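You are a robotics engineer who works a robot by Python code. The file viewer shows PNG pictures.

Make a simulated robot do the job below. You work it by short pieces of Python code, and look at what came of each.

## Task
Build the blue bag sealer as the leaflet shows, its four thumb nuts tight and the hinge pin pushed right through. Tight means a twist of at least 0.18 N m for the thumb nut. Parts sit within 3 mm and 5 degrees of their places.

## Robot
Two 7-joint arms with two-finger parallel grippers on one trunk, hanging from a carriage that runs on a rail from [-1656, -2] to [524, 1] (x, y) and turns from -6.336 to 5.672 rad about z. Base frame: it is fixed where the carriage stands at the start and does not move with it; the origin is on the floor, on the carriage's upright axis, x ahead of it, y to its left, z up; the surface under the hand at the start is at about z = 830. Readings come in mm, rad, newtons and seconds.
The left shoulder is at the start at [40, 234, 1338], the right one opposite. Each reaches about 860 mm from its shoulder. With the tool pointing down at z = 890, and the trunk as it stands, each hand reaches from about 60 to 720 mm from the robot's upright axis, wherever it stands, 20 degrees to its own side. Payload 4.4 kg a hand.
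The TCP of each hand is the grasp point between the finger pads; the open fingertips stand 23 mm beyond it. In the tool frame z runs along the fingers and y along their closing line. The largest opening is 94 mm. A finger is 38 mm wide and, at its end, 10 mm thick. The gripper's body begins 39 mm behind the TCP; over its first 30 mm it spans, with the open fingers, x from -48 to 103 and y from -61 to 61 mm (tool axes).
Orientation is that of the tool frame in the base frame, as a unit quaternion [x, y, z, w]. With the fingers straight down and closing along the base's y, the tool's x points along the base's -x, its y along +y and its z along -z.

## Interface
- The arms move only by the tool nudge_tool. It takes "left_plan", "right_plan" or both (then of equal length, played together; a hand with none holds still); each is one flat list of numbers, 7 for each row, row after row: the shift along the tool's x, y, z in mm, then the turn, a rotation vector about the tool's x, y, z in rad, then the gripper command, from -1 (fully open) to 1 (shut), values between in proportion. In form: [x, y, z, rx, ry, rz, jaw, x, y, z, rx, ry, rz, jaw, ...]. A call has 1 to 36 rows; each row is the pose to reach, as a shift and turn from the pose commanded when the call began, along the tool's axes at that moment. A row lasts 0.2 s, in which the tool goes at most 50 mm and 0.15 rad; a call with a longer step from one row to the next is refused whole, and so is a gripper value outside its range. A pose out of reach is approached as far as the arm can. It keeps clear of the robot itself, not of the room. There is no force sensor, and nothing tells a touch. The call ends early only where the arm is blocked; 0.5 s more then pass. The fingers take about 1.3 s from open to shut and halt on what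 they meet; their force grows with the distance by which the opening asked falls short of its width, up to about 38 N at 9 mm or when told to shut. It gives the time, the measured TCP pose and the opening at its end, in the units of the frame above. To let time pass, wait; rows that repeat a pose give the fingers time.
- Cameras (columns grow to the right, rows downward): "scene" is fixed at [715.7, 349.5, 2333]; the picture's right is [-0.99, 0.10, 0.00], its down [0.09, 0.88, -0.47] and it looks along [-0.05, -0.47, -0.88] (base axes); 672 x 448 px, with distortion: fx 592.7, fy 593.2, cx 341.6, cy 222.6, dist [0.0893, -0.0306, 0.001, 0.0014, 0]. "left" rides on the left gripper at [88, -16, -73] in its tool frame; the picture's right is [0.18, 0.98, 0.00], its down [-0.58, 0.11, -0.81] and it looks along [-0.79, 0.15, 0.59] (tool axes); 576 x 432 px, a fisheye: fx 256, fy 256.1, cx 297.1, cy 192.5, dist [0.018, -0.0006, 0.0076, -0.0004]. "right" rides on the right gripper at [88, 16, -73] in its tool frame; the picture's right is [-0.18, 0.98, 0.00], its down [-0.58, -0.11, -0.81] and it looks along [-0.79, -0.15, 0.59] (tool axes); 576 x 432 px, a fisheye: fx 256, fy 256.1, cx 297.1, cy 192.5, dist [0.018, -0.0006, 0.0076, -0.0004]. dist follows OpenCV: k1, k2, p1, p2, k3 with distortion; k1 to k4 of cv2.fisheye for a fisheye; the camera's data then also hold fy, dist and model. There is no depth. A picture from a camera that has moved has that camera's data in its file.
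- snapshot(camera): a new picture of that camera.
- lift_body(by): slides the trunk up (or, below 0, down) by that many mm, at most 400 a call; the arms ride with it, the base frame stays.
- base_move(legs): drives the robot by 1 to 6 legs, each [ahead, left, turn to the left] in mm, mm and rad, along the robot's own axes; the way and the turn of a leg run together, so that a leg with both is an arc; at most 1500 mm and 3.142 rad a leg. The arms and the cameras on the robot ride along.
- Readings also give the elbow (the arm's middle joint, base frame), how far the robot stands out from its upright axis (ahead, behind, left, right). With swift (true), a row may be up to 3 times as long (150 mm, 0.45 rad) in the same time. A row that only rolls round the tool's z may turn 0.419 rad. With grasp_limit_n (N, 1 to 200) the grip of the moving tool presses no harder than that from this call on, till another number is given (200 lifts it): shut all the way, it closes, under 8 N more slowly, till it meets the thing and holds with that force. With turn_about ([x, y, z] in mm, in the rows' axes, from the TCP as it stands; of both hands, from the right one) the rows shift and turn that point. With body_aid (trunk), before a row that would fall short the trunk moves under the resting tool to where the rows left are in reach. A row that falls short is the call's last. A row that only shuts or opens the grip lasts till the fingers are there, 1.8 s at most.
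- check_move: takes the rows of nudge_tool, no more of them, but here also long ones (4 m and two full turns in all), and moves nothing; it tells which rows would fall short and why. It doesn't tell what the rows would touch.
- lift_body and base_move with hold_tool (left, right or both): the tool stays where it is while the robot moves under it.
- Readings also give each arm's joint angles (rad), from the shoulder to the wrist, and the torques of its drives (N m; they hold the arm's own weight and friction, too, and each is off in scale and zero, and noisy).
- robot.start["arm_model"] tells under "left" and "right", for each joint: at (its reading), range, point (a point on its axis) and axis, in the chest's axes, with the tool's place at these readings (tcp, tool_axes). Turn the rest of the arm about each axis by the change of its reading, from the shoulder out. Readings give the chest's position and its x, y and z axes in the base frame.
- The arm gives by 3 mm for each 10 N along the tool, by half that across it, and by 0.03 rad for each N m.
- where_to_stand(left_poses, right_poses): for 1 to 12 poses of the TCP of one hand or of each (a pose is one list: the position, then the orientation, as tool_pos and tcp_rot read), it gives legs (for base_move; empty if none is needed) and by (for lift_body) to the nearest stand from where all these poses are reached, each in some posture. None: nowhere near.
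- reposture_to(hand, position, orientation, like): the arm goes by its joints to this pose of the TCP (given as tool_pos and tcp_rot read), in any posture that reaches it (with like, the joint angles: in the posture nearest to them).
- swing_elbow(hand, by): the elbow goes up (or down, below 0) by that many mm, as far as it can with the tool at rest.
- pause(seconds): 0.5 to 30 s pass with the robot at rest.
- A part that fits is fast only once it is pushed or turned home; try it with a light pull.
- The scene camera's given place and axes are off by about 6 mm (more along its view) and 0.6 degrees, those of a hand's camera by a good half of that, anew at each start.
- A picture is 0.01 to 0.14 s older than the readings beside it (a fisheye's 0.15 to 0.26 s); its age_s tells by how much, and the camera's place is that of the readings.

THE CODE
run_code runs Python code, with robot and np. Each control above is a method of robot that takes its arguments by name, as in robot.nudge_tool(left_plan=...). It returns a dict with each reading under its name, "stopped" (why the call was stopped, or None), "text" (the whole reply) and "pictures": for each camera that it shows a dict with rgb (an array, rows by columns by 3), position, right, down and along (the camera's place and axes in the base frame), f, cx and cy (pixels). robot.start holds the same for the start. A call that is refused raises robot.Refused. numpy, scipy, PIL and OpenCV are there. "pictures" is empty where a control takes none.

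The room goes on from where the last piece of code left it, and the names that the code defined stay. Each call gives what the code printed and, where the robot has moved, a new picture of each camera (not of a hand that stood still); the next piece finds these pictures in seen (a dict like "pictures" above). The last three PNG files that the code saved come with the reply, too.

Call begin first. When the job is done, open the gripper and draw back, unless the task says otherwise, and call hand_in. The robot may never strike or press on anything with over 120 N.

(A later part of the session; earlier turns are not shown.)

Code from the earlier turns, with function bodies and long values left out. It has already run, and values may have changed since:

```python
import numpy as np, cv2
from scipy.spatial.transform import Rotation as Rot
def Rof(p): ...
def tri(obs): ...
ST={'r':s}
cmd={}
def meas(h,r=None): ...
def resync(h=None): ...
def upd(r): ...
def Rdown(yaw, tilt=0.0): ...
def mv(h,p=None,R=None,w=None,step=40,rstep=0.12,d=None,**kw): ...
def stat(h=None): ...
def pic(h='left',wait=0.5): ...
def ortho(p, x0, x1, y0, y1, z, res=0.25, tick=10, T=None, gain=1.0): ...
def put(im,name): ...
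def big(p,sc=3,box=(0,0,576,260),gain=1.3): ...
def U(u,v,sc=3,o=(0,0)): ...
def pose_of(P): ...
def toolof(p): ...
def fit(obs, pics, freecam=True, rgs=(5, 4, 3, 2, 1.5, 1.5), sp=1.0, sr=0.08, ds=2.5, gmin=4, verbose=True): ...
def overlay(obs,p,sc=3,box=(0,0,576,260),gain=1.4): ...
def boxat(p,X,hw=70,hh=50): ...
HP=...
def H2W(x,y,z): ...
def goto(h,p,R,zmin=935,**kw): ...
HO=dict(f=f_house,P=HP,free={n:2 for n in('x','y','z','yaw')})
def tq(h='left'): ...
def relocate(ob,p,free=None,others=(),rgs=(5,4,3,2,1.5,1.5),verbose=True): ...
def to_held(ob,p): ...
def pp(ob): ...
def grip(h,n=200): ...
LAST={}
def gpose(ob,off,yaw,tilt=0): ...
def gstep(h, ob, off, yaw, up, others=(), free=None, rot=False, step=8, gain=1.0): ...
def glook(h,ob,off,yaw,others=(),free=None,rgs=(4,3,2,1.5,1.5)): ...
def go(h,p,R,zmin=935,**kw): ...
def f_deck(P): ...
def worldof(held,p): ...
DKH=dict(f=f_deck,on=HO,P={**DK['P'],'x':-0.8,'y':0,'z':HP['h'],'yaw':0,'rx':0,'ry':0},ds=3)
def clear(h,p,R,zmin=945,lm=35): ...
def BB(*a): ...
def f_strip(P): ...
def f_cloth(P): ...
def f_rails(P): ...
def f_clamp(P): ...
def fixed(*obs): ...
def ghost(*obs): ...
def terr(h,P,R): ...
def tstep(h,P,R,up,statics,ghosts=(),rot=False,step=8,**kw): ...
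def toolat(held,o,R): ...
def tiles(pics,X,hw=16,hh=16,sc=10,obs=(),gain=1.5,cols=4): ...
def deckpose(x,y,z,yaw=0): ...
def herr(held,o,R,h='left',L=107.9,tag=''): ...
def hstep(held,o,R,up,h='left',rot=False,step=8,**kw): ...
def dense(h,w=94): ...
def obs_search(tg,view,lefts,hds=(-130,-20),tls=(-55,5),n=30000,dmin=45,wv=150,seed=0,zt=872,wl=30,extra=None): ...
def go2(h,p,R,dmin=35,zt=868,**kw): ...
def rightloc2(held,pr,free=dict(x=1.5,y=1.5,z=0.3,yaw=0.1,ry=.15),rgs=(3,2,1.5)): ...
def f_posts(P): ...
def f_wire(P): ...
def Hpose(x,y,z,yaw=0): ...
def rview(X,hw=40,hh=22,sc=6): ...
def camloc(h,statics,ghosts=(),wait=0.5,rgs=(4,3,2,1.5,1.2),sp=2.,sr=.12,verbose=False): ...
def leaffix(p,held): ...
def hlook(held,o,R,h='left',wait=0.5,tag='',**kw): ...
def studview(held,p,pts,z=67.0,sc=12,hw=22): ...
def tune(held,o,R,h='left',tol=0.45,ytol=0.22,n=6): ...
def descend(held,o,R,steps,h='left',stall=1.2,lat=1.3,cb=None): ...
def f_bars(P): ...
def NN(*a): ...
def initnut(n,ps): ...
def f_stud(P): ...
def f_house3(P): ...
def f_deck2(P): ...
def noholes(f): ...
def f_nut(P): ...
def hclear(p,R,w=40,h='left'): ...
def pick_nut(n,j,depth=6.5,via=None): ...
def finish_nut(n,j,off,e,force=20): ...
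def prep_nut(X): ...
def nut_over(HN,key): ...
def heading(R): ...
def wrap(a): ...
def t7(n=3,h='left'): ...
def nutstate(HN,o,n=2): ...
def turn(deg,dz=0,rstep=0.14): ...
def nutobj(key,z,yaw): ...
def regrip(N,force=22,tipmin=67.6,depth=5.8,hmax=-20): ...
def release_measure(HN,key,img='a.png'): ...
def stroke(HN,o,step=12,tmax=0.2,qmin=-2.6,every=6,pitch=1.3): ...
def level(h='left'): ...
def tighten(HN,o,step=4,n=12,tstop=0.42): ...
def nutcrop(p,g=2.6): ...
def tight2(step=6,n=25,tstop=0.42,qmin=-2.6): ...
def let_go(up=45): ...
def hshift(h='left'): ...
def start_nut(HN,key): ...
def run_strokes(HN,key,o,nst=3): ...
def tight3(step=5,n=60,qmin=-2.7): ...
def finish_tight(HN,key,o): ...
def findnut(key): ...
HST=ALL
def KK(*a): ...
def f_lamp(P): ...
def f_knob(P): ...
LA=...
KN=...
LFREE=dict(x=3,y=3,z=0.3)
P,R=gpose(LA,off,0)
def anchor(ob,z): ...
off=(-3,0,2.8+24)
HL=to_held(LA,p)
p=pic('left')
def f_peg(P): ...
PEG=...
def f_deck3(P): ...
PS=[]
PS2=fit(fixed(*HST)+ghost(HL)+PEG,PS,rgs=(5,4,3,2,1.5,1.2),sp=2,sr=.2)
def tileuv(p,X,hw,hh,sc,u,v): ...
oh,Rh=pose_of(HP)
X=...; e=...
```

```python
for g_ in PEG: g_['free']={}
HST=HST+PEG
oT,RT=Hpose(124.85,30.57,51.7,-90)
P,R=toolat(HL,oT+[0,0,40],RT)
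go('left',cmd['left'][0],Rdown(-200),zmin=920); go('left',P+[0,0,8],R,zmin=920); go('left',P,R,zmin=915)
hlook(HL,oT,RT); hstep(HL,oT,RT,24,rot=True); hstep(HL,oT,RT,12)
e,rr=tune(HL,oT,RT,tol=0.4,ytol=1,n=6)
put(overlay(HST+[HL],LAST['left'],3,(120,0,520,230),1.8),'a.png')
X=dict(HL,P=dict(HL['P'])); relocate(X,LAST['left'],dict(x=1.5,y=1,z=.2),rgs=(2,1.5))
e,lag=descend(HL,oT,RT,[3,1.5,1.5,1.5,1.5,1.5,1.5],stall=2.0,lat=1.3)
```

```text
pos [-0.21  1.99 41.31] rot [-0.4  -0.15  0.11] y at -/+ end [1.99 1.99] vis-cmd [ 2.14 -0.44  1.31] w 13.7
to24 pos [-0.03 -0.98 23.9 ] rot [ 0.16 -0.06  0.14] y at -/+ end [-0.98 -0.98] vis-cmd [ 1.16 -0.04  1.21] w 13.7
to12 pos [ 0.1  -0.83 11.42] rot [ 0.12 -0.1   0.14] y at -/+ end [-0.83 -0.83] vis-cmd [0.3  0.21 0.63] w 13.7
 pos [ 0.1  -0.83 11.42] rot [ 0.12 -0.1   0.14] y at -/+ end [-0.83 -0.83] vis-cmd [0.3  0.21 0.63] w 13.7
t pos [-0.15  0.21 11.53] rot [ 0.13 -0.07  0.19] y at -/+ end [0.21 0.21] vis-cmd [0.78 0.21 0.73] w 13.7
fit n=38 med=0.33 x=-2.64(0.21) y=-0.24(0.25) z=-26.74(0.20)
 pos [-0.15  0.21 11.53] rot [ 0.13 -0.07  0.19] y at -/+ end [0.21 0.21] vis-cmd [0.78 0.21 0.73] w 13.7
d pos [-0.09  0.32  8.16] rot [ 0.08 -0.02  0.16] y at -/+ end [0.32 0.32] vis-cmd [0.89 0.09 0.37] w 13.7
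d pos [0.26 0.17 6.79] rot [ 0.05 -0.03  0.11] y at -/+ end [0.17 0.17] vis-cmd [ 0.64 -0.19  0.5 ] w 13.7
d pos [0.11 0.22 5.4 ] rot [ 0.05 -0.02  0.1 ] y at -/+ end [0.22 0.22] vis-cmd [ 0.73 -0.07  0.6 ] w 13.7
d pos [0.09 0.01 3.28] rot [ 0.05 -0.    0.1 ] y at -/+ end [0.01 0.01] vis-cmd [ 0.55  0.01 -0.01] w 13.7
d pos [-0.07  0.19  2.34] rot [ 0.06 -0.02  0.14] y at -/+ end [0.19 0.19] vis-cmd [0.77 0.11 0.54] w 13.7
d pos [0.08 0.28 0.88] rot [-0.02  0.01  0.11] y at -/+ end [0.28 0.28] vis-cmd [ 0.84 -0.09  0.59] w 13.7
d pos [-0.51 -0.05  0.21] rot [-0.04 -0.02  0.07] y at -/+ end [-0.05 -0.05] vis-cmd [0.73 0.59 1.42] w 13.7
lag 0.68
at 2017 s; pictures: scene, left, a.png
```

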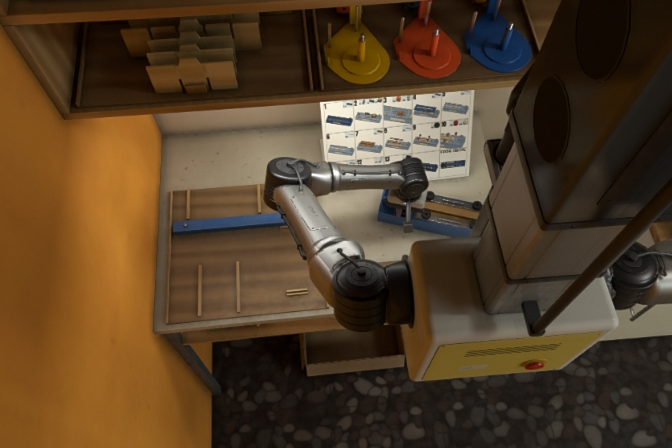

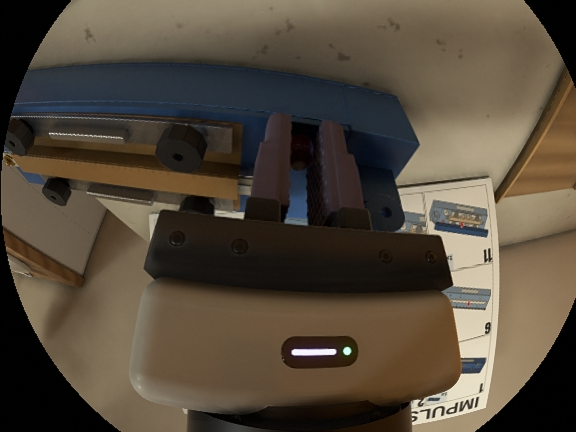

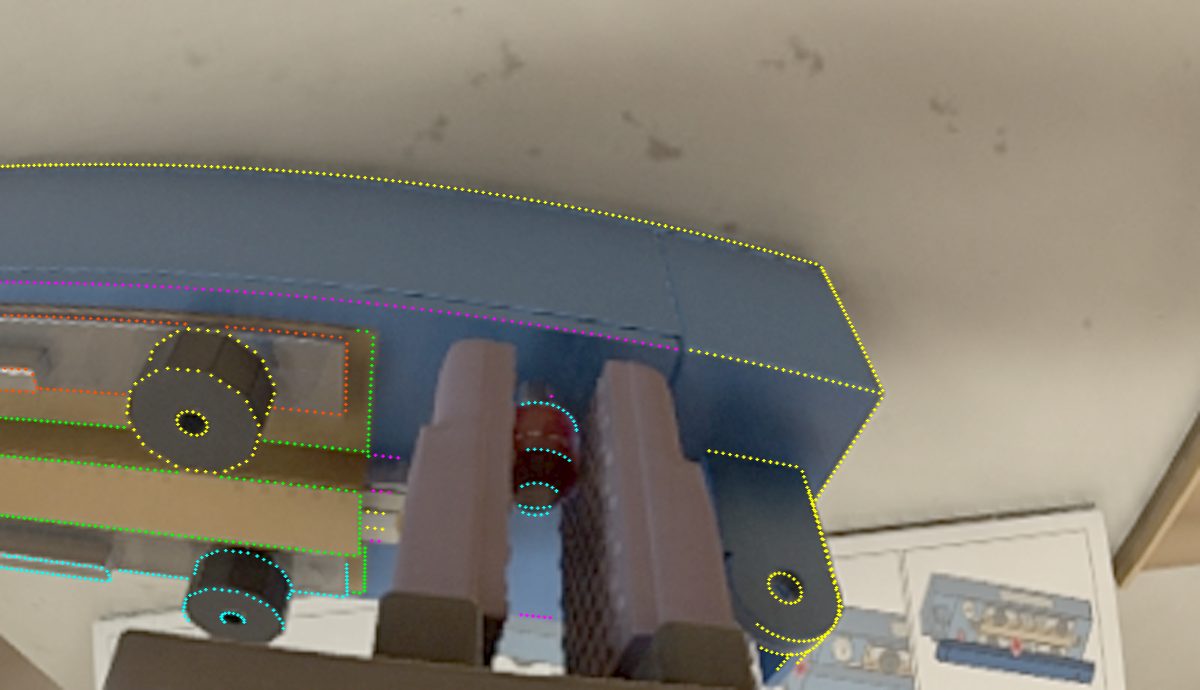

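```python
def press_test(held,o,R,steps=(1.5,1.5,1.5,1.5,1.5),pull=(1.2,1.0),free=dict(x=.5,y=.5,z=1)):
    for dz in steps:
        r=mv('left',d=[0,0,-dz],step=2); hlook(held,o,R,tag='press'); print('      tq',tq())
        if r['stopped']: break
    X=dict(held,P=dict(held['P'])); relocate(X,LAST['left'],free,rgs=(2,1.5))
    return X
X=press_test(HL,oT,RT)
```

```text
press pos [-0.54 -0.03  0.23] rot [-0.13  0.01  0.06] y at -/+ end [-0.03 -0.03] vis-cmd [0.79 0.58 2.93] w 13.7
      tq [20.59  1.39  7.25  1.98 -0.88 -0.11 -0.11]
press pos [-0.43 -0.06  0.17] rot [-0.08  0.04  0.06] y at -/+ end [-0.06 -0.06] vis-cmd [0.7  0.49 4.38] w 13.7
      tq [18.71  0.01  6.06  0.62 -1.28  0.61 -0.07]
press pos [-0.44 -0.06  0.17] rot [-0.08  0.05  0.06] y at -/+ end [-0.06 -0.06] vis-cmd [0.71 0.49 5.88] w 13.7
      tq [18.22  0.77  5.15  0.53 -1.38  0.62 -0.03]
press pos [-0.43 -0.04  0.14] rot [-0.19 -0.03  0.03] y at -/+ end [-0.04 -0.04] vis-cmd [0.79 0.49 7.34] w 13.7
      tq [17.65  1.84  4.21 -0.7  -1.73  0.45 -0.01]
press pos [-0.47  0.    0.18] rot [-0.2  -0.03  0.04] y at -/+ end [0. 0.] vis-cmd [0.84 0.51 8.88] w 13.7
      tq [16.32  1.04  3.17 -1.07 -1.92  0.53 -0.05]
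fit n=41 med=0.31 x=-2.74(0.40) y=0.18(0.26) z=-26.80(0.43)
at 2021 s; pictures: scene
```

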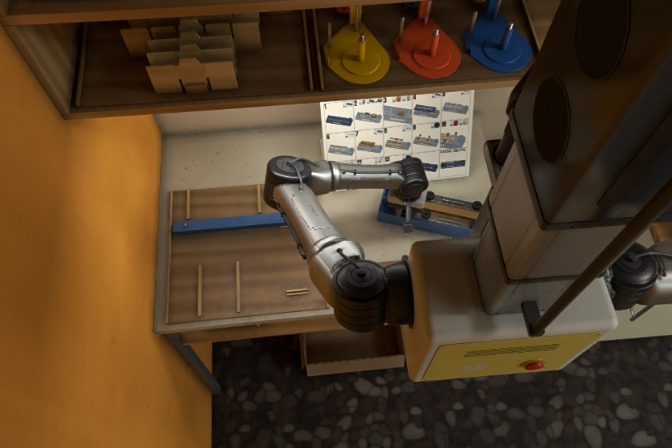

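```python
mv('left',d=[0,0,7.5],step=3); hlook(HL,oT,RT,tag='neutral'); print('      tq',tq())
for dz in (1.2,1.0,1.0,0.8):
    mv('left',d=[0,0,dz],step=2); e,rr=hlook(HL,oT,RT,tag='pull'); print('      tq',tq(),'meas z',meas('left')[0][2])
    if e[2]>1.0: break
```

```text
neutral pos [-0.39 -0.06  0.14] rot [-0.07  0.04  0.08] y at -/+ end [-0.06 -0.06] vis-cmd [0.69 0.45 1.35] w 13.7
      tq [21.09  0.07  8.74  1.69 -0.6   0.21 -0.08]
pull pos [-0.38 -0.05  0.13] rot [-0.06  0.05  0.08] y at -/+ end [-0.05 -0.05] vis-cmd [0.69 0.44 0.14] w 13.7
      tq [22.55  0.07 10.1   2.57 -0.61  0.02 -0.09] meas z 913.1
pull pos [-0.34 -0.01  0.15] rot [-0.05  0.06  0.07] y at -/+ end [-0.01 -0.01] vis-cmd [ 0.7   0.38 -0.84] w 13.7
      tq [23.87 -0.1  10.5   2.95 -0.59  0.09  0.01] meas z 913.1
pull pos [0.19 0.26 2.37] rot [ 0.06 -0.03  0.13] y at -/+ end [0.26 0.26] vis-cmd [ 0.74 -0.15  0.38] w 13.7
      tq [22.88  0.21  8.78  3.13 -0.41 -0.07 -0.05] meas z 914.7
at 2025 s; pictures: scene
```

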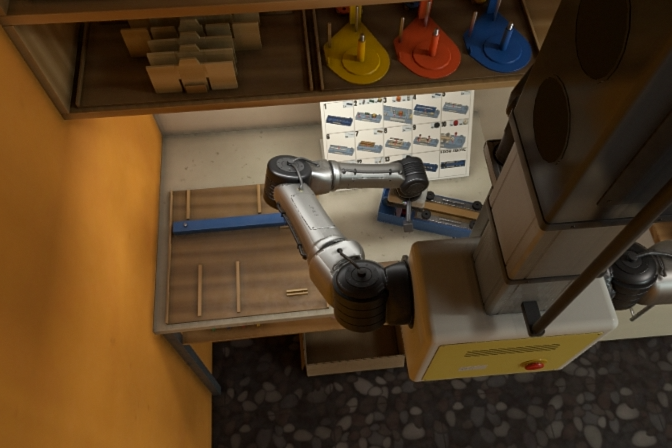

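```python
for dz in (0.7,0.7,0.7,0.7,0.7,0.7,1,1.5,2,2,1.5):
    mv('left',d=[0,0,-dz],step=2); hlook(HL,oT,RT,tag='press'); print('      tq',tq())
put(overlay([HL],LAST['left'],8,(260,95,350,185),2.0),'a.png')
```

```text
press pos [0.17 0.11 1.24] rot [ 0.03 -0.02  0.12] y at -/+ end [0.11 0.11] vis-cmd [ 0.63 -0.09 -0.05] w 13.7
      tq [21.79 -0.65  8.25  3.31 -0.09 -0.05  0.07]
press pos [ 0.12 -0.01  1.26] rot [ 0.04 -0.03  0.12] y at -/+ end [-0.01 -0.01] vis-cmd [ 0.53 -0.01  0.67] w 13.7
      tq [21.29  0.22  8.55  3.47 -0.18 -0.03 -0.07]
press pos [-0.37  0.7   0.41] rot [ 0.02 -0.03  0.16] y at -/+ end [0.7 0.7] vis-cmd [1.36 0.22 0.52] w 13.7
      tq [22.25  0.53  7.79  3.08 -0.22 -0.3  -0.01]
press pos [-0.32  0.69  0.19] rot [ 0.05 -0.06  0.16] y at -/+ end [0.69 0.69] vis-cmd [1.33 0.2  0.99] w 13.7
      tq [20.37  0.44  7.4   3.66 -0.18 -0.08 -0.02]
press pos [-0.32  0.7   0.21] rot [ 0.06 -0.07  0.17] y at -/+ end [0.7 0.7] vis-cmd [1.34 0.2  1.71] w 13.7
      tq [20.8   0.5   7.88  2.32 -0.24 -0.08  0.  ]
press pos [-0.05  0.51  0.08] rot [0.02 0.04 0.12] y at -/+ end [0.51 0.51] vis-cmd [ 1.06 -0.04  2.29] w 13.7
      tq [20.33  0.1   7.47  2.33 -0.81  0.11 -0.01]
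press pos [ 0.13  0.16 -0.05] rot [-0.01 -0.03  0.11] y at -/+ end [0.16 0.16] vis-cmd [ 0.71 -0.08  3.15] w 13.7
      tq [19.16  1.24  6.17  2.38 -0.56  0.02 -0.03]
press pos [ 0.24  0.12 -0.04] rot [-0.01 -0.02  0.1 ] y at -/+ end [0.12 0.12] vis-cmd [ 0.63 -0.17  4.67] w 13.7
      tq [18.92  0.63  5.74  1.32 -0.62  0.3  -0.02]
press pos [ 0.38 -0.02 -0.13] rot [0.08 0.01 0.12] y at -/+ end [-0.02 -0.02] vis-cmd [ 0.41 -0.26  6.57] w 13.7
      tq [15.38  0.57  4.76  0.49 -1.03  0.79 -0.02]
press pos [ 0.45  0.11 -0.06] rot [ 0.   -0.03  0.1 ] y at -/+ end [0.11 0.11] vis-cmd [ 0.55 -0.36  8.64] w 13.7
      tq [14.88  1.31  2.73 -0.08 -1.33  0.53 -0.06]
press pos [ 0.74  0.02 -0.36] rot [-0.21 -0.17 -0.05] y at -/+ end [0.02 0.02] vis-cmd [ 0.48 -0.58  9.84] w 13.7
      tq [14.85  2.04  1.65 -1.1  -1.46  0.24  0.03]
at 2035 s; pictures: scene, a.png
```

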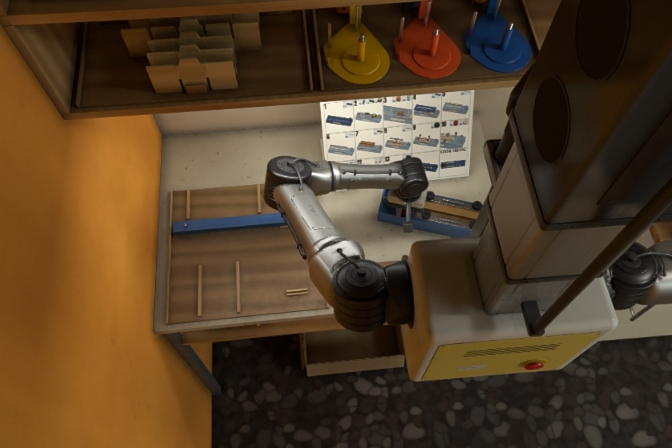

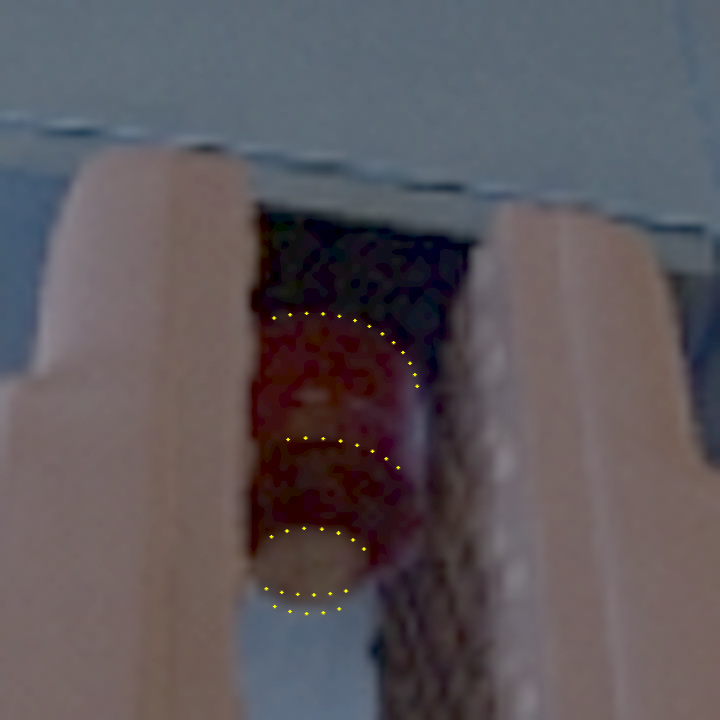

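```python
mv('left',d=[0,0,8.6],step=3); hlook(HL,oT,RT,tag='neutral')
LAH=worldof(HL,LAST['left']); LAH['P'].update(z=51.7,rx=0,ry=0); LAH['use']=False
mv('left',w=24); upd(robot.pause(seconds=0.6)); mv('left',d=[0,0,18],step=5); mv('left',d=[0,0,45],step=15); HST=HST+[LAH]
mv('left',w=40); resync('left')
KN['free']={}; KFREE=dict(x=3,y=3,z=0.3,yaw=2)
off=(3,0,2.5+24); P,R=gpose(KN,off,-180); print(P,heading(R))
go('left',(380,-330,985),R,zmin=925); go('left',P+[0,-20,60],R,zmin=880); go('left',P+[0,0,40],R,zmin=868)
glook('left',KN,off,-180,free=KFREE,rgs=(6,4,3,2,1.5))
for up,rot,st in((24,True,8),(12,False,6),(4,False,4)):
    anchor(KN,835.6); e=gstep('left',KN,off,-180,up,free=KFREE,rot=rot,step=st)
put(overlay([KN],LAST['left'],6,(230,80,380,190),1.2),'a.png')
```

```text
neutral pos [ 0.25  0.11 -0.05] rot [-0.12 -0.05  0.04] y at -/+ end [0.11 0.11] vis-cmd [ 0.67 -0.19  1.56] w 13.7
[ 301.27 -195.69  862.1 ] -93.16029049854045
tool err (x,y,up) [-0.22 -0.03 40.57] rot [ 0.22 -0.14  1.16] obj [301.74, -199.49, 835.55, 85.65, 0.0, 0.0] m-c [ 0.71 -1.02  0.51]
tool err (x,y,up) [-0.14 -0.29 24.72] rot [ 0.29 -0.22 -0.29] obj [301.58, -198.5, 835.91, 86.14, 0.0, 0.0] m-c [ 0.8  -0.19  1.54]
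tool err (x,y,up) [-0.27  0.21 11.31] rot [ 0.27 -0.17  0.48] obj [301.55, -198.73, 836.04, 85.35, 0.0, 0.0] m-c [ 0.58 -0.67  1.29]
tool err (x,y,up) [0.44 0.39 3.61] rot [ 0.26 -0.15  0.82] obj [302.1, -198.57, 835.89, 84.97, 0.0, 0.0] m-c [ 0.8  -0.04  1.2 ]
at 2049 s; pictures: scene, left, a.png
```

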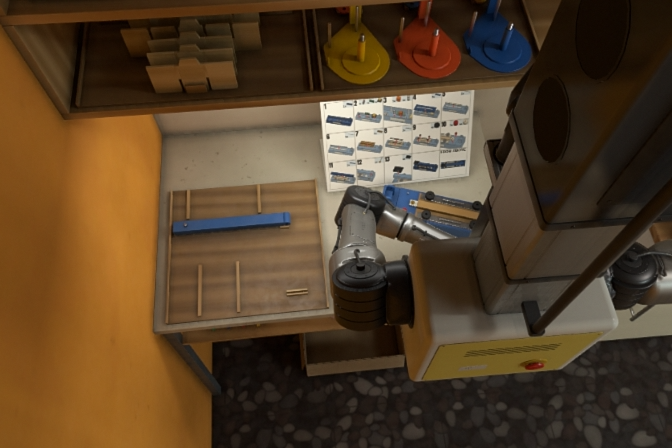

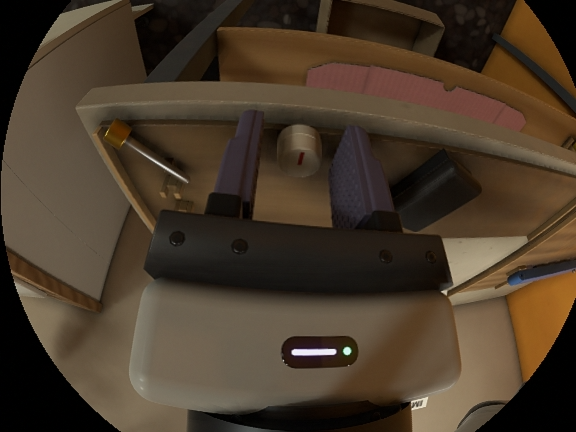

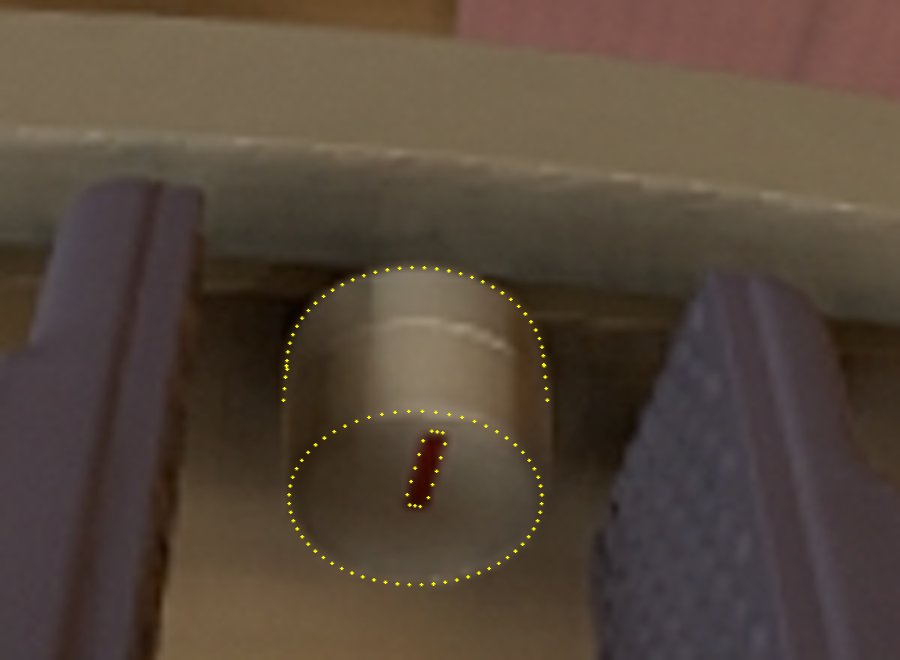

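```python
mv('left',d=[0,0,-e[2]],step=3); anchor(KN,835.6); e=glook('left',KN,off,-180,free=KFREE)
grip('left',30)
p=pic('left',0); anchor(KN,835.6); relocate(KN,p,KFREE,verbose=False); HK=to_held(KN,p); print('at grip',pp(HK))
mv('left',d=[0,0,8],step=4); mv('left',d=[0,0,40],step=15)
go('left',(360,-320,985),Rdown(-140),zmin=880); p=pic('left')
X=dict(HK,P=dict(HK['P'])); relocate(X,p,dict(x=1.5,y=1,z=1.5,yaw=4,rx=1,ry=1),rgs=(3,2,1.5))
put(overlay([X],p,8,(255,100,355,190),1.3),'a.png')
```

```text
tool err (x,y,up) [0.86 0.07 1.19] rot [ 0.32 -0.16  1.41] obj [301.88, -199.23, 835.59, 84.41, 0.0, 0.0] m-c [ 0.97 -0.32  2.08]
width 23.1
at grip {'x': -3.61, 'y': -0.01, 'z': -27.38, 'yaw': -0.45, 'rx': 0.11, 'ry': -0.24}
fit n=96 med=0.20 x=-3.06(0.31) y=-0.12(0.18) z=-27.04(0.31) yaw=1.37(1.64) rx=-0.09(0.66) ry=-2.52(0.38)
at 2056 s; pictures: scene, left, a.png
```

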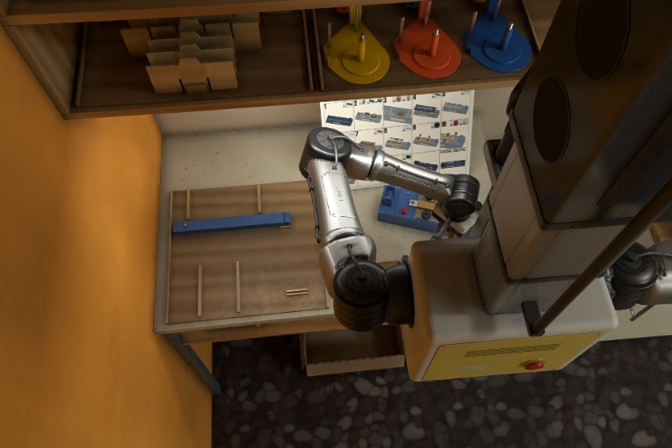

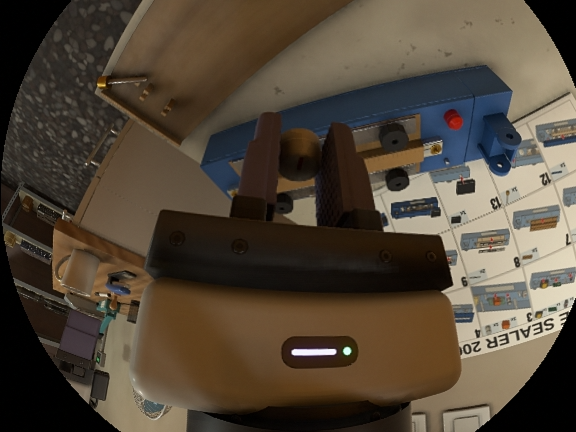

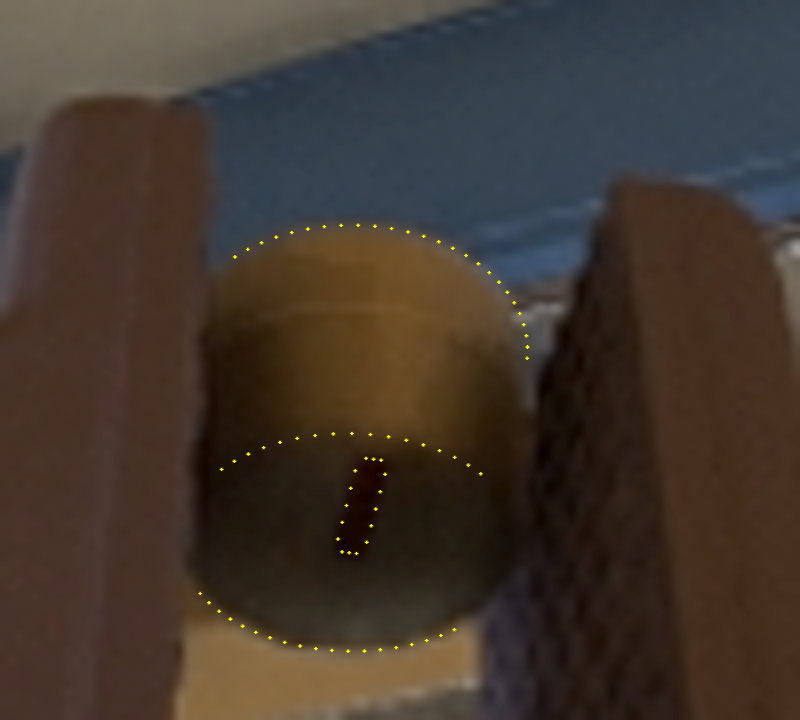

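```python
Y=to_held(KN,LAST['left']); print(pp(Y)); relocate(Y,LAST['left'],dict(x=1.5,y=1,z=1.5,yaw=4,rx=1,ry=1),rgs=(3,2,1.5))
ims=[overlay([HK],p,6,(255,100,355,190),1.3)]
for P,hd in (((400,-400,1000),-200),(H2W(125,-31,130),-289)):
    go('left',P,Rdown(hd),zmin=925); p=pic('left')
    X=dict(HK,P=dict(HK['P'])); relocate(X,p,dict(x=1.5,y=1,z=1.5,yaw=4,rx=1,ry=1),rgs=(3,2,1.5)); ims.append(overlay([HK],p,6,(255,100,355,190),1.3))
put(np.hstack(ims),'a.png'); stat('left')
```

```text
{'x': -3.82, 'y': -0.29, 'z': -27.87, 'yaw': -0.95, 'rx': 0.13, 'ry': 0.33}
fit n=182 med=0.21 x=-3.66(0.24) y=0.07(0.08) z=-27.66(0.25) yaw=-0.54(1.17) rx=0.35(0.34) ry=-2.13(0.33)
fit n=100 med=0.22 x=-2.83(0.32) y=0.06(0.17) z=-26.38(0.31) yaw=2.81(1.55) rx=0.67(0.58) ry=-1.44(0.38)
fit n=104 med=0.22 x=-3.07(0.35) y=0.18(0.18) z=-26.93(0.33) yaw=-0.53(1.54) rx=0.29(0.58) ry=-2.27(0.36)
left p [ 428.2 -490.5  965.6] dp [-0.37 -0.33  1.68] drot(deg,base) [ 0.36 -0.31 -0.22] w 23.1 q [1.5, 0.29, -2.02, 1.63, 1.47, -1.12, -2.1] elb [708.3, -406.7, 1276.1]
at 2062 s; pictures: scene, left, a.png
```

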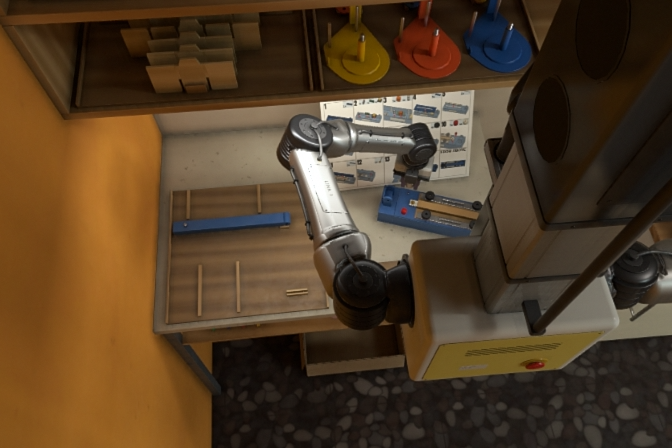

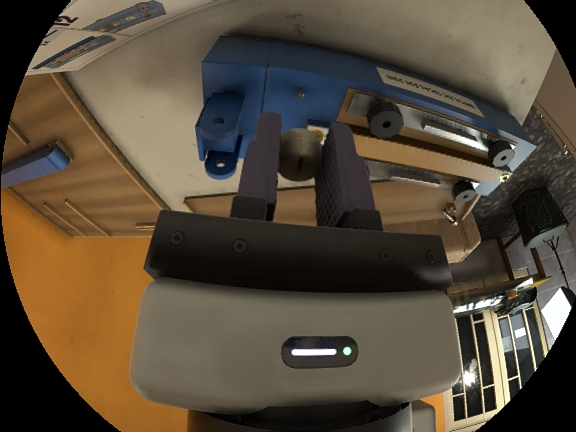

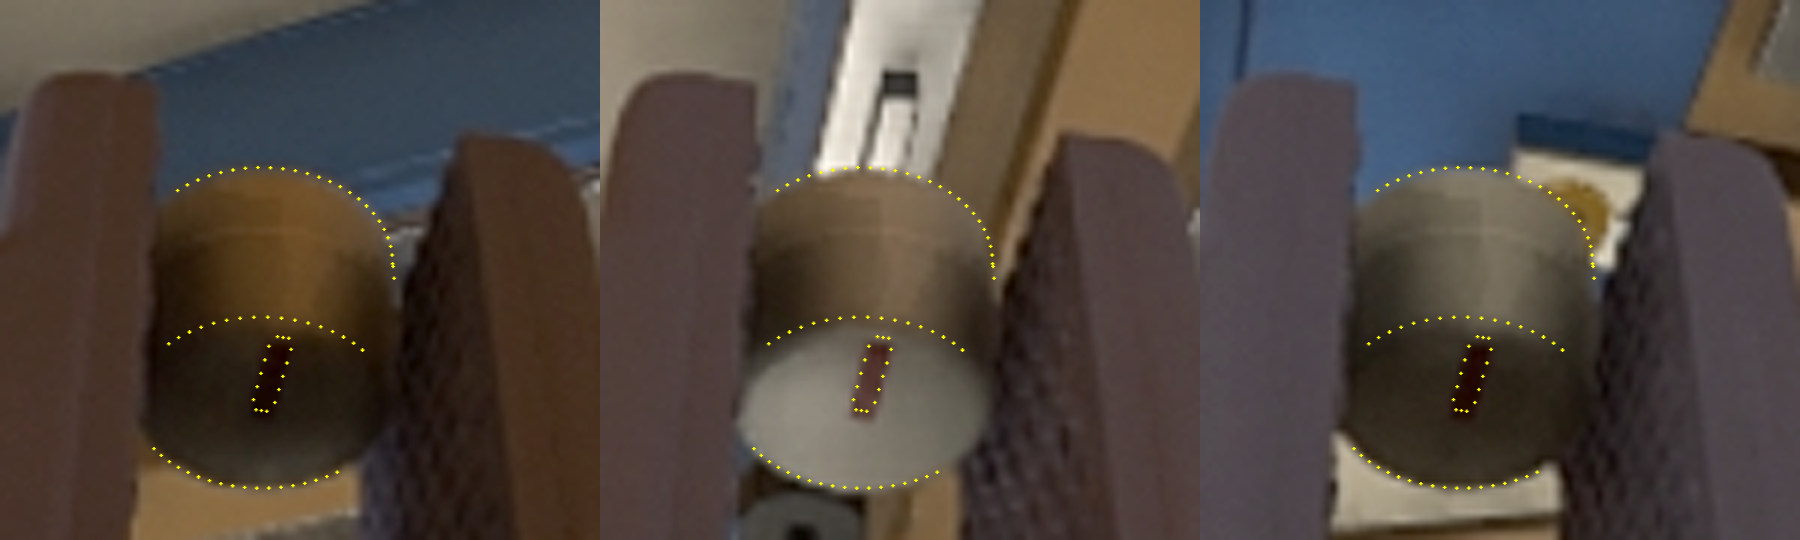

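```python
HK['P'].update(x=-3.4,y=0.05,z=-27.2,yaw=0.8,rx=0,ry=0,h=17.5)
oT,RT=Hpose(124.95,-31.12,51.7,-90)
hlook(HK,oT,RT); hstep(HK,oT,RT,26,rot=True); hstep(HK,oT,RT,12)
e,rr=tune(HK,oT,RT,tol=0.4,ytol=0.6,n=6)
put(overlay(HST+[HK],LAST['left'],3,(120,0,520,230),1.8),'a.png')
e,lag=descend(HK,oT,RT,[3,1.5,1.5,1.5,1.5,1.2,1.2,1.2,1.2],stall=2.0,lat=1.3,cb=lambda:print('     tq',tq()))
```

```text
pos [-1.73  0.58 53.41] rot [0.08 0.25 0.96] y at -/+ end [0.58 0.58] vis-cmd [-0.2  -1.95  2.29] w 23.1
to26 pos [-0.19 -0.64 25.  ] rot [ 0.12 -0.25 -0.04] y at -/+ end [-0.64 -0.64] vis-cmd [-0.76 -1.43  1.3 ] w 23.1
to12 pos [ 0.03 -0.19 12.63] rot [ 0.24 -0.2  -0.11] y at -/+ end [-0.19 -0.19] vis-cmd [-1.04 -1.27  1.94] w 23.1
 pos [ 0.03 -0.19 12.63] rot [ 0.24 -0.2  -0.11] y at -/+ end [-0.19 -0.19] vis-cmd [-1.04 -1.27  1.94] w 23.1
 pos [ 0.03 -0.19 12.63] rot [ 0.24 -0.2  -0.11] y at -/+ end [-0.19 -0.19] vis-cmd [-1.04 -1.27  1.94] w 23.1
d pos [ 0.13 -0.07 10.11] rot [ 0.23 -0.21 -0.1 ] y at -/+ end [-0.07 -0.07] vis-cmd [-0.95 -1.4   2.43] w 23.1
     tq [24.12  0.2   9.54  1.08 -0.16 -0.05  0.07]
d pos [ 0.27 -0.01  8.02] rot [ 0.27 -0.19 -0.13] y at -/+ end [-0.01 -0.01] vis-cmd [-0.96 -1.55  1.84] w 23.1
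     tq [24.61 -0.55  8.69  1.13 -0.04 -0.01 -0.01]
d pos [0.19 0.13 6.99] rot [ 0.25 -0.22 -0.1 ] y at -/+ end [0.13 0.13] vis-cmd [-0.79 -1.51  2.31] w 23.1
     tq [24.37 -0.21  8.31  1.11 -0.17 -0.02 -0.02]
d pos [0.74 0.04 5.99] rot [ 0.29 -0.22 -0.14] y at -/+ end [0.04 0.04] vis-cmd [-1.08 -2.    2.81] w 23.1
     tq [23.43 -0.84  8.46  1.02 -0.09 -0.09 -0.06]
d pos [ 0.85 -0.19  3.89] rot [ 0.33 -0.13 -0.17] y at -/+ end [-0.19 -0.19] vis-cmd [-1.35 -2.06  2.2 ] w 23.1
     tq [23.85 -0.66  8.5   1.34  0.02 -0.01 -0.12]
d pos [ 0.66 -0.15  2.72] rot [ 0.3  -0.23 -0.14] y at -/+ end [-0.15 -0.15] vis-cmd [-1.23 -1.86  2.24] w 23.1
     tq [23.67 -0.32  7.31  0.83  0.25 -0.3  -0.01]
d pos [ 0.52 -0.14  1.34] rot [ 0.26 -0.27 -0.11] y at -/+ end [-0.14 -0.14] vis-cmd [-1.15 -1.71  2.06] w 23.1
     tq [23.08 -0.32  8.1   1.96  0.26 -0.2  -0.1 ]
d pos [ 1.19 -0.02  0.58] rot [ 0.18 -0.12 -0.11] y at -/+ end [-0.02 -0.02] vis-cmd [-1.24 -2.47  2.49] w 23.1
     tq [23.63 -1.34  8.76  2.19  0.2   0.18 -0.02]
d pos [1.17 0.01 0.57] rot [ 0.18 -0.13 -0.11] y at -/+ end [0.01 0.01] vis-cmd [-1.21 -2.45  3.68] w 23.1
     tq [22.68 -1.72  8.59  2.12  0.17  0.32 -0.08]
lag 1.74
at 2075 s; pictures: scene, left, a.png
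```

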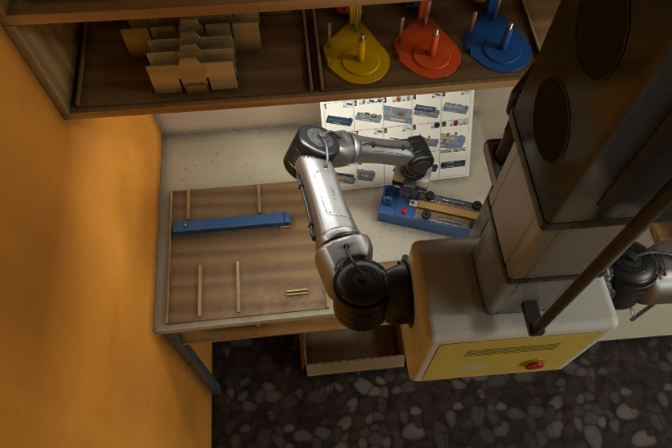

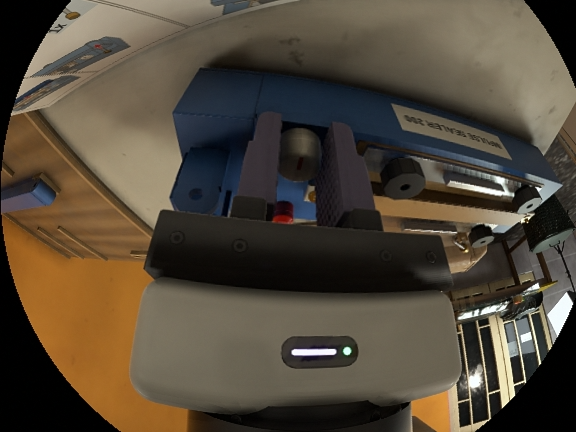

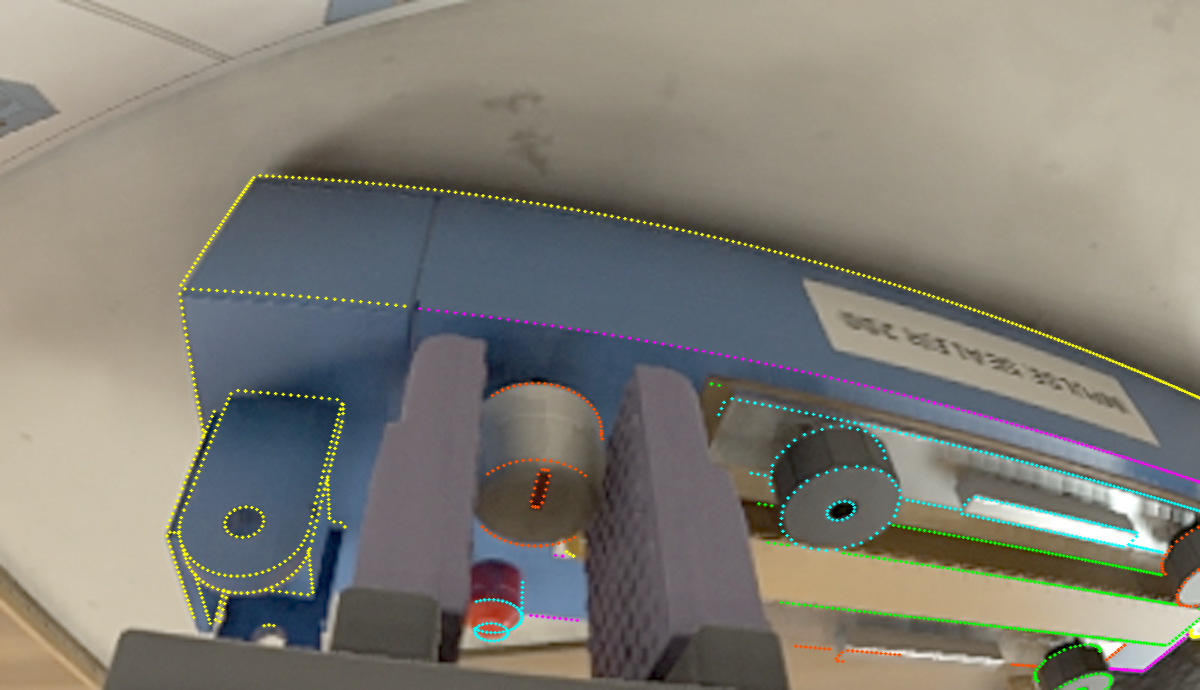

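```python
X=press_test(HK,oT,RT,steps=(2,2,2))
mv('left',d=[0,0,7.2],step=3); hlook(HK,oT,RT,tag='neutral')
KNH=worldof(HK,LAST['left']); KNH['P'].update(x=124.95,y=-31.3,z=51.8,rx=0,ry=0)
mv('left',w=32); upd(robot.pause(seconds=0.6)); mv('left',d=[0,0,20],step=5); mv('left',d=[0,0,30],step=15); mv('left',w=80)
PS=[]
for (x,y,z),hd in [((125,-15,126),-289),((100,0,130),-200),((120,-5,128),-109),((150,0,130),-30)]:
    go('left',H2W(x,y,z),Rdown(hd),zmin=920); PS.append(pic('left'))
LAH['use']=True; LAH['free']=dict(x=1,y=1,z=1); KNH['free']=dict(x=1,y=1,z=1,yaw=3,h=1)
base=[o for o in HST if o is not LAH and not any(o is g_ for g_ in PEG)]
PS2=fit(fixed(*base)+[LAH,KNH],PS,rgs=(4,3,2,1.5,1.2),sp=2,sr=.2); LAH['free']={}; KNH['free']={}
HST=base+[LAH,KNH]
put(np.vstack([tiles(PS2,H2W(124.8,s*30.8,60),26,26,6,[LAH,KNH],gain=1.4) for s in(1,-1)]),'a.png')
put(ortho(PS2[3],90,160,-50,50,69.5,res=0.12,T=pose_of(HP),gain=1.3),'b.png')
```

```text
press pos [ 1.19 -0.02  0.62] rot [ 0.21 -0.16 -0.11] y at -/+ end [-0.02 -0.02] vis-cmd [-1.25 -2.44  5.73] w 23.1
      tq [20.42 -0.97  6.68  1.64  0.05  0.54 -0.04]
press pos [ 1.29 -0.07  0.69] rot [ 0.17  0.14 -0.14] y at -/+ end [-0.07 -0.07] vis-cmd [-1.36 -2.66  7.79] w 23.1
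      tq [18.38 -1.59  5.56 -0.24 -0.68  1.13 -0.05]
press pos [ 1.32 -0.06  0.68] rot [ 0.25  0.23 -0.15] y at -/+ end [-0.06 -0.06] vis-cmd [-1.41 -2.72  9.77] w 23.1
      tq [17.31 -1.82  4.39 -0.61 -1.07  1.42 -0.06]
fit n=102 med=0.25 x=-4.00(0.27) y=-0.13(0.09) z=-27.89(0.30)
neutral pos [ 1.3  -0.06  0.71] rot [ 0.28  0.11 -0.13] y at -/+ end [-0.06 -0.06] vis-cmd [-1.4  -2.65  2.61] w 23.1
fit n=4355 med=0.31 x=125.48(0.04) y=30.02(0.04) z=52.40(0.09) x=124.71(0.05) y=-30.98(0.05) z=51.69(0.71) yaw=-88.36(0.85) h=17.39(0.71)
at 2095 s; pictures: scene, left, a.png, b.png
```

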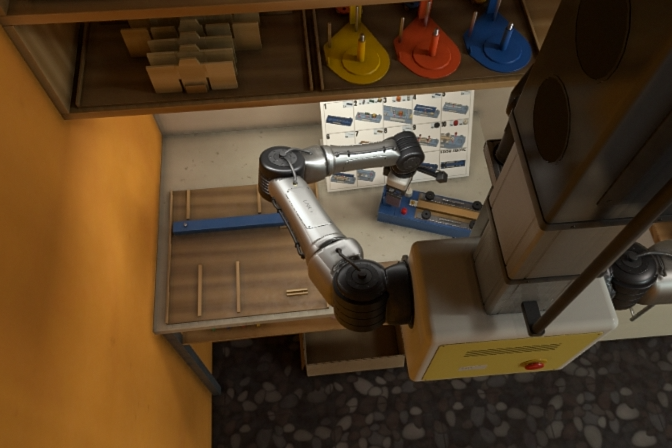

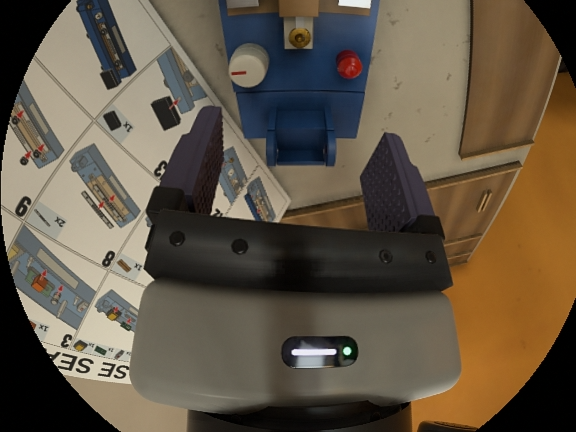

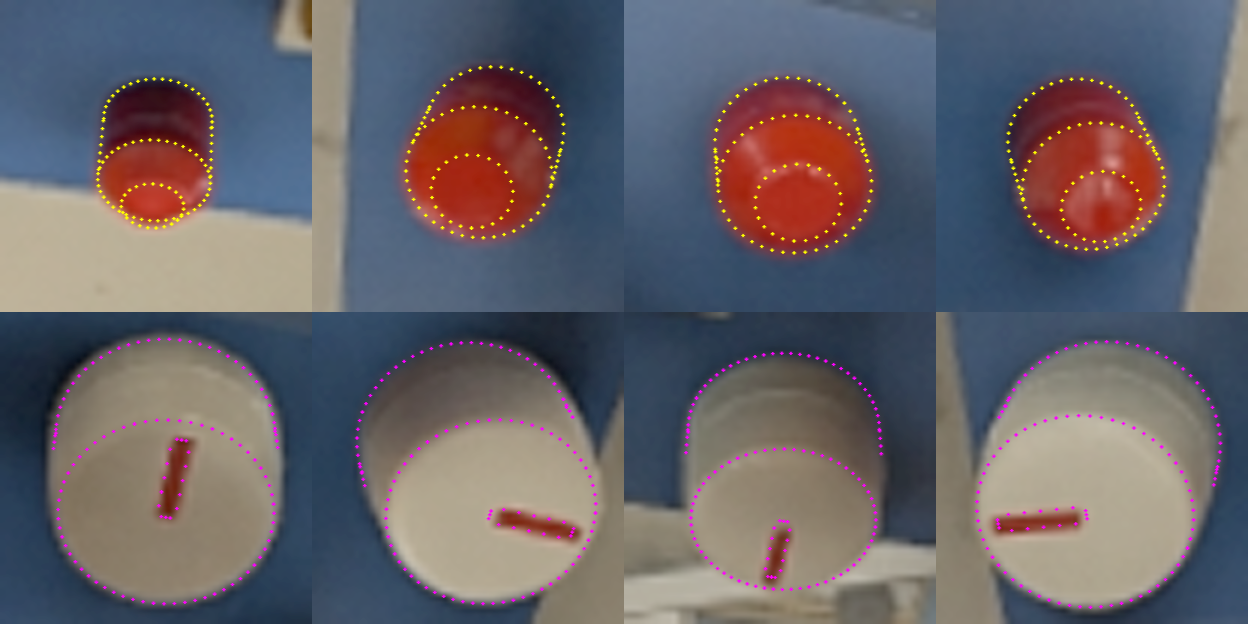

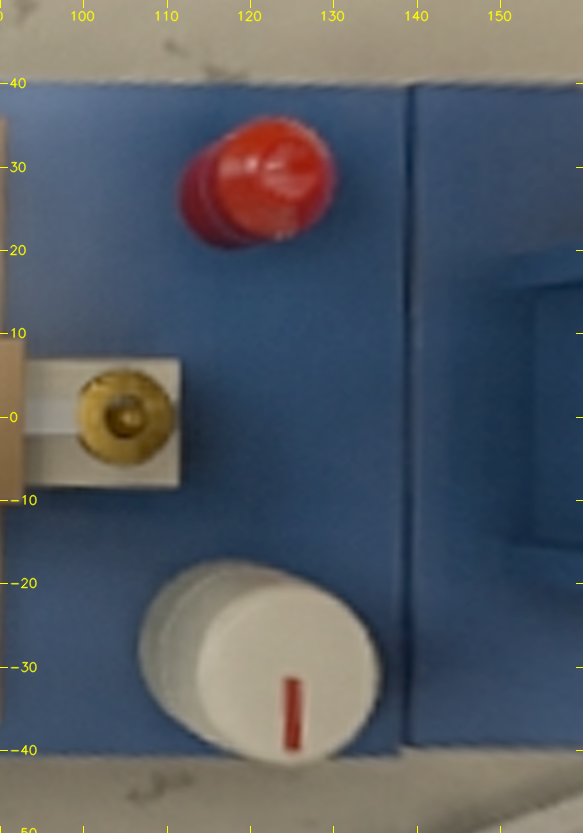

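```python
mv('left',d=[0,0,40]); mv('left',w=94); resync('left')
go('left',(650,-400,1005),Rdown(-60),zmin=930)
AS=[]
for P,hd,tl in [((770,-440,935),-90,-12),((800,-470,935),0,0),((790,-470,935),-180,0),((900,-455,945),-90,0),((1010,-450,940),-90,0),((1000,-470,945),-170,0),((1020,-470,945),0,0),((900,-470,940),0,0)]:
    R=Rdown(hd,tl)
    if abs(wrap(hd-heading(cmd['left'][1])))>150: go('left',(np.array(P)+cmd['left'][0])/2,Rdown(-90),zmin=890)
    if goto('left',P,R,zmin=890): AS.append(pic('left')); print(len(AS)-1,P,hd,np.round(ST['r']['left_joint angles'],2),ST['r']['left_elbow'])
ims=[big(p,1.1,(40,0,540,230),1.4) for p in AS]
while len(ims)%3: ims.append(ims[0]*0)
put(np.vstack([np.hstack(ims[i:i+3]) for i in range(0,len(ims),3)]),'a.png')
```

```text
0 (770, -440, 935) -90 [ 1.31  1.19 -1.91  1.95  1.04 -0.95  0.98] [966.4, -198.8, 1259.3]
1 (800, -470, 935) 0 [ 1.26  1.12 -1.76  1.72  1.34 -1.12  2.24] [953.7, -222.7, 1245.1]
2 (790, -470, 935) -180 [ 1.35  1.1  -1.9   1.72  1.37 -1.06 -0.87] [946.4, -233.8, 1259.3]
3 (900, -455, 945) -90 [ 1.33  1.26 -1.85  1.59  1.47 -1.06  0.38] [976.3, -182.0, 1268.8]
4 (1010, -450, 940) -90 [ 1.31  1.29 -1.87  1.3   1.65 -1.02  0.  ] [979.0, -167.7, 1267.1]
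path not clear (1000, -470, 945)
5 (1020, -470, 945) 0 [ 1.3   1.24 -1.83  1.2   1.68 -1.06  1.52] [973.4, -187.4, 1264.3]
6 (900, -470, 940) 0 [ 1.39  1.22 -1.92  1.55  1.51 -1.05  1.94] [969.6, -195.4, 1266.3]
at 2122 s; pictures: scene, left, a.png
```

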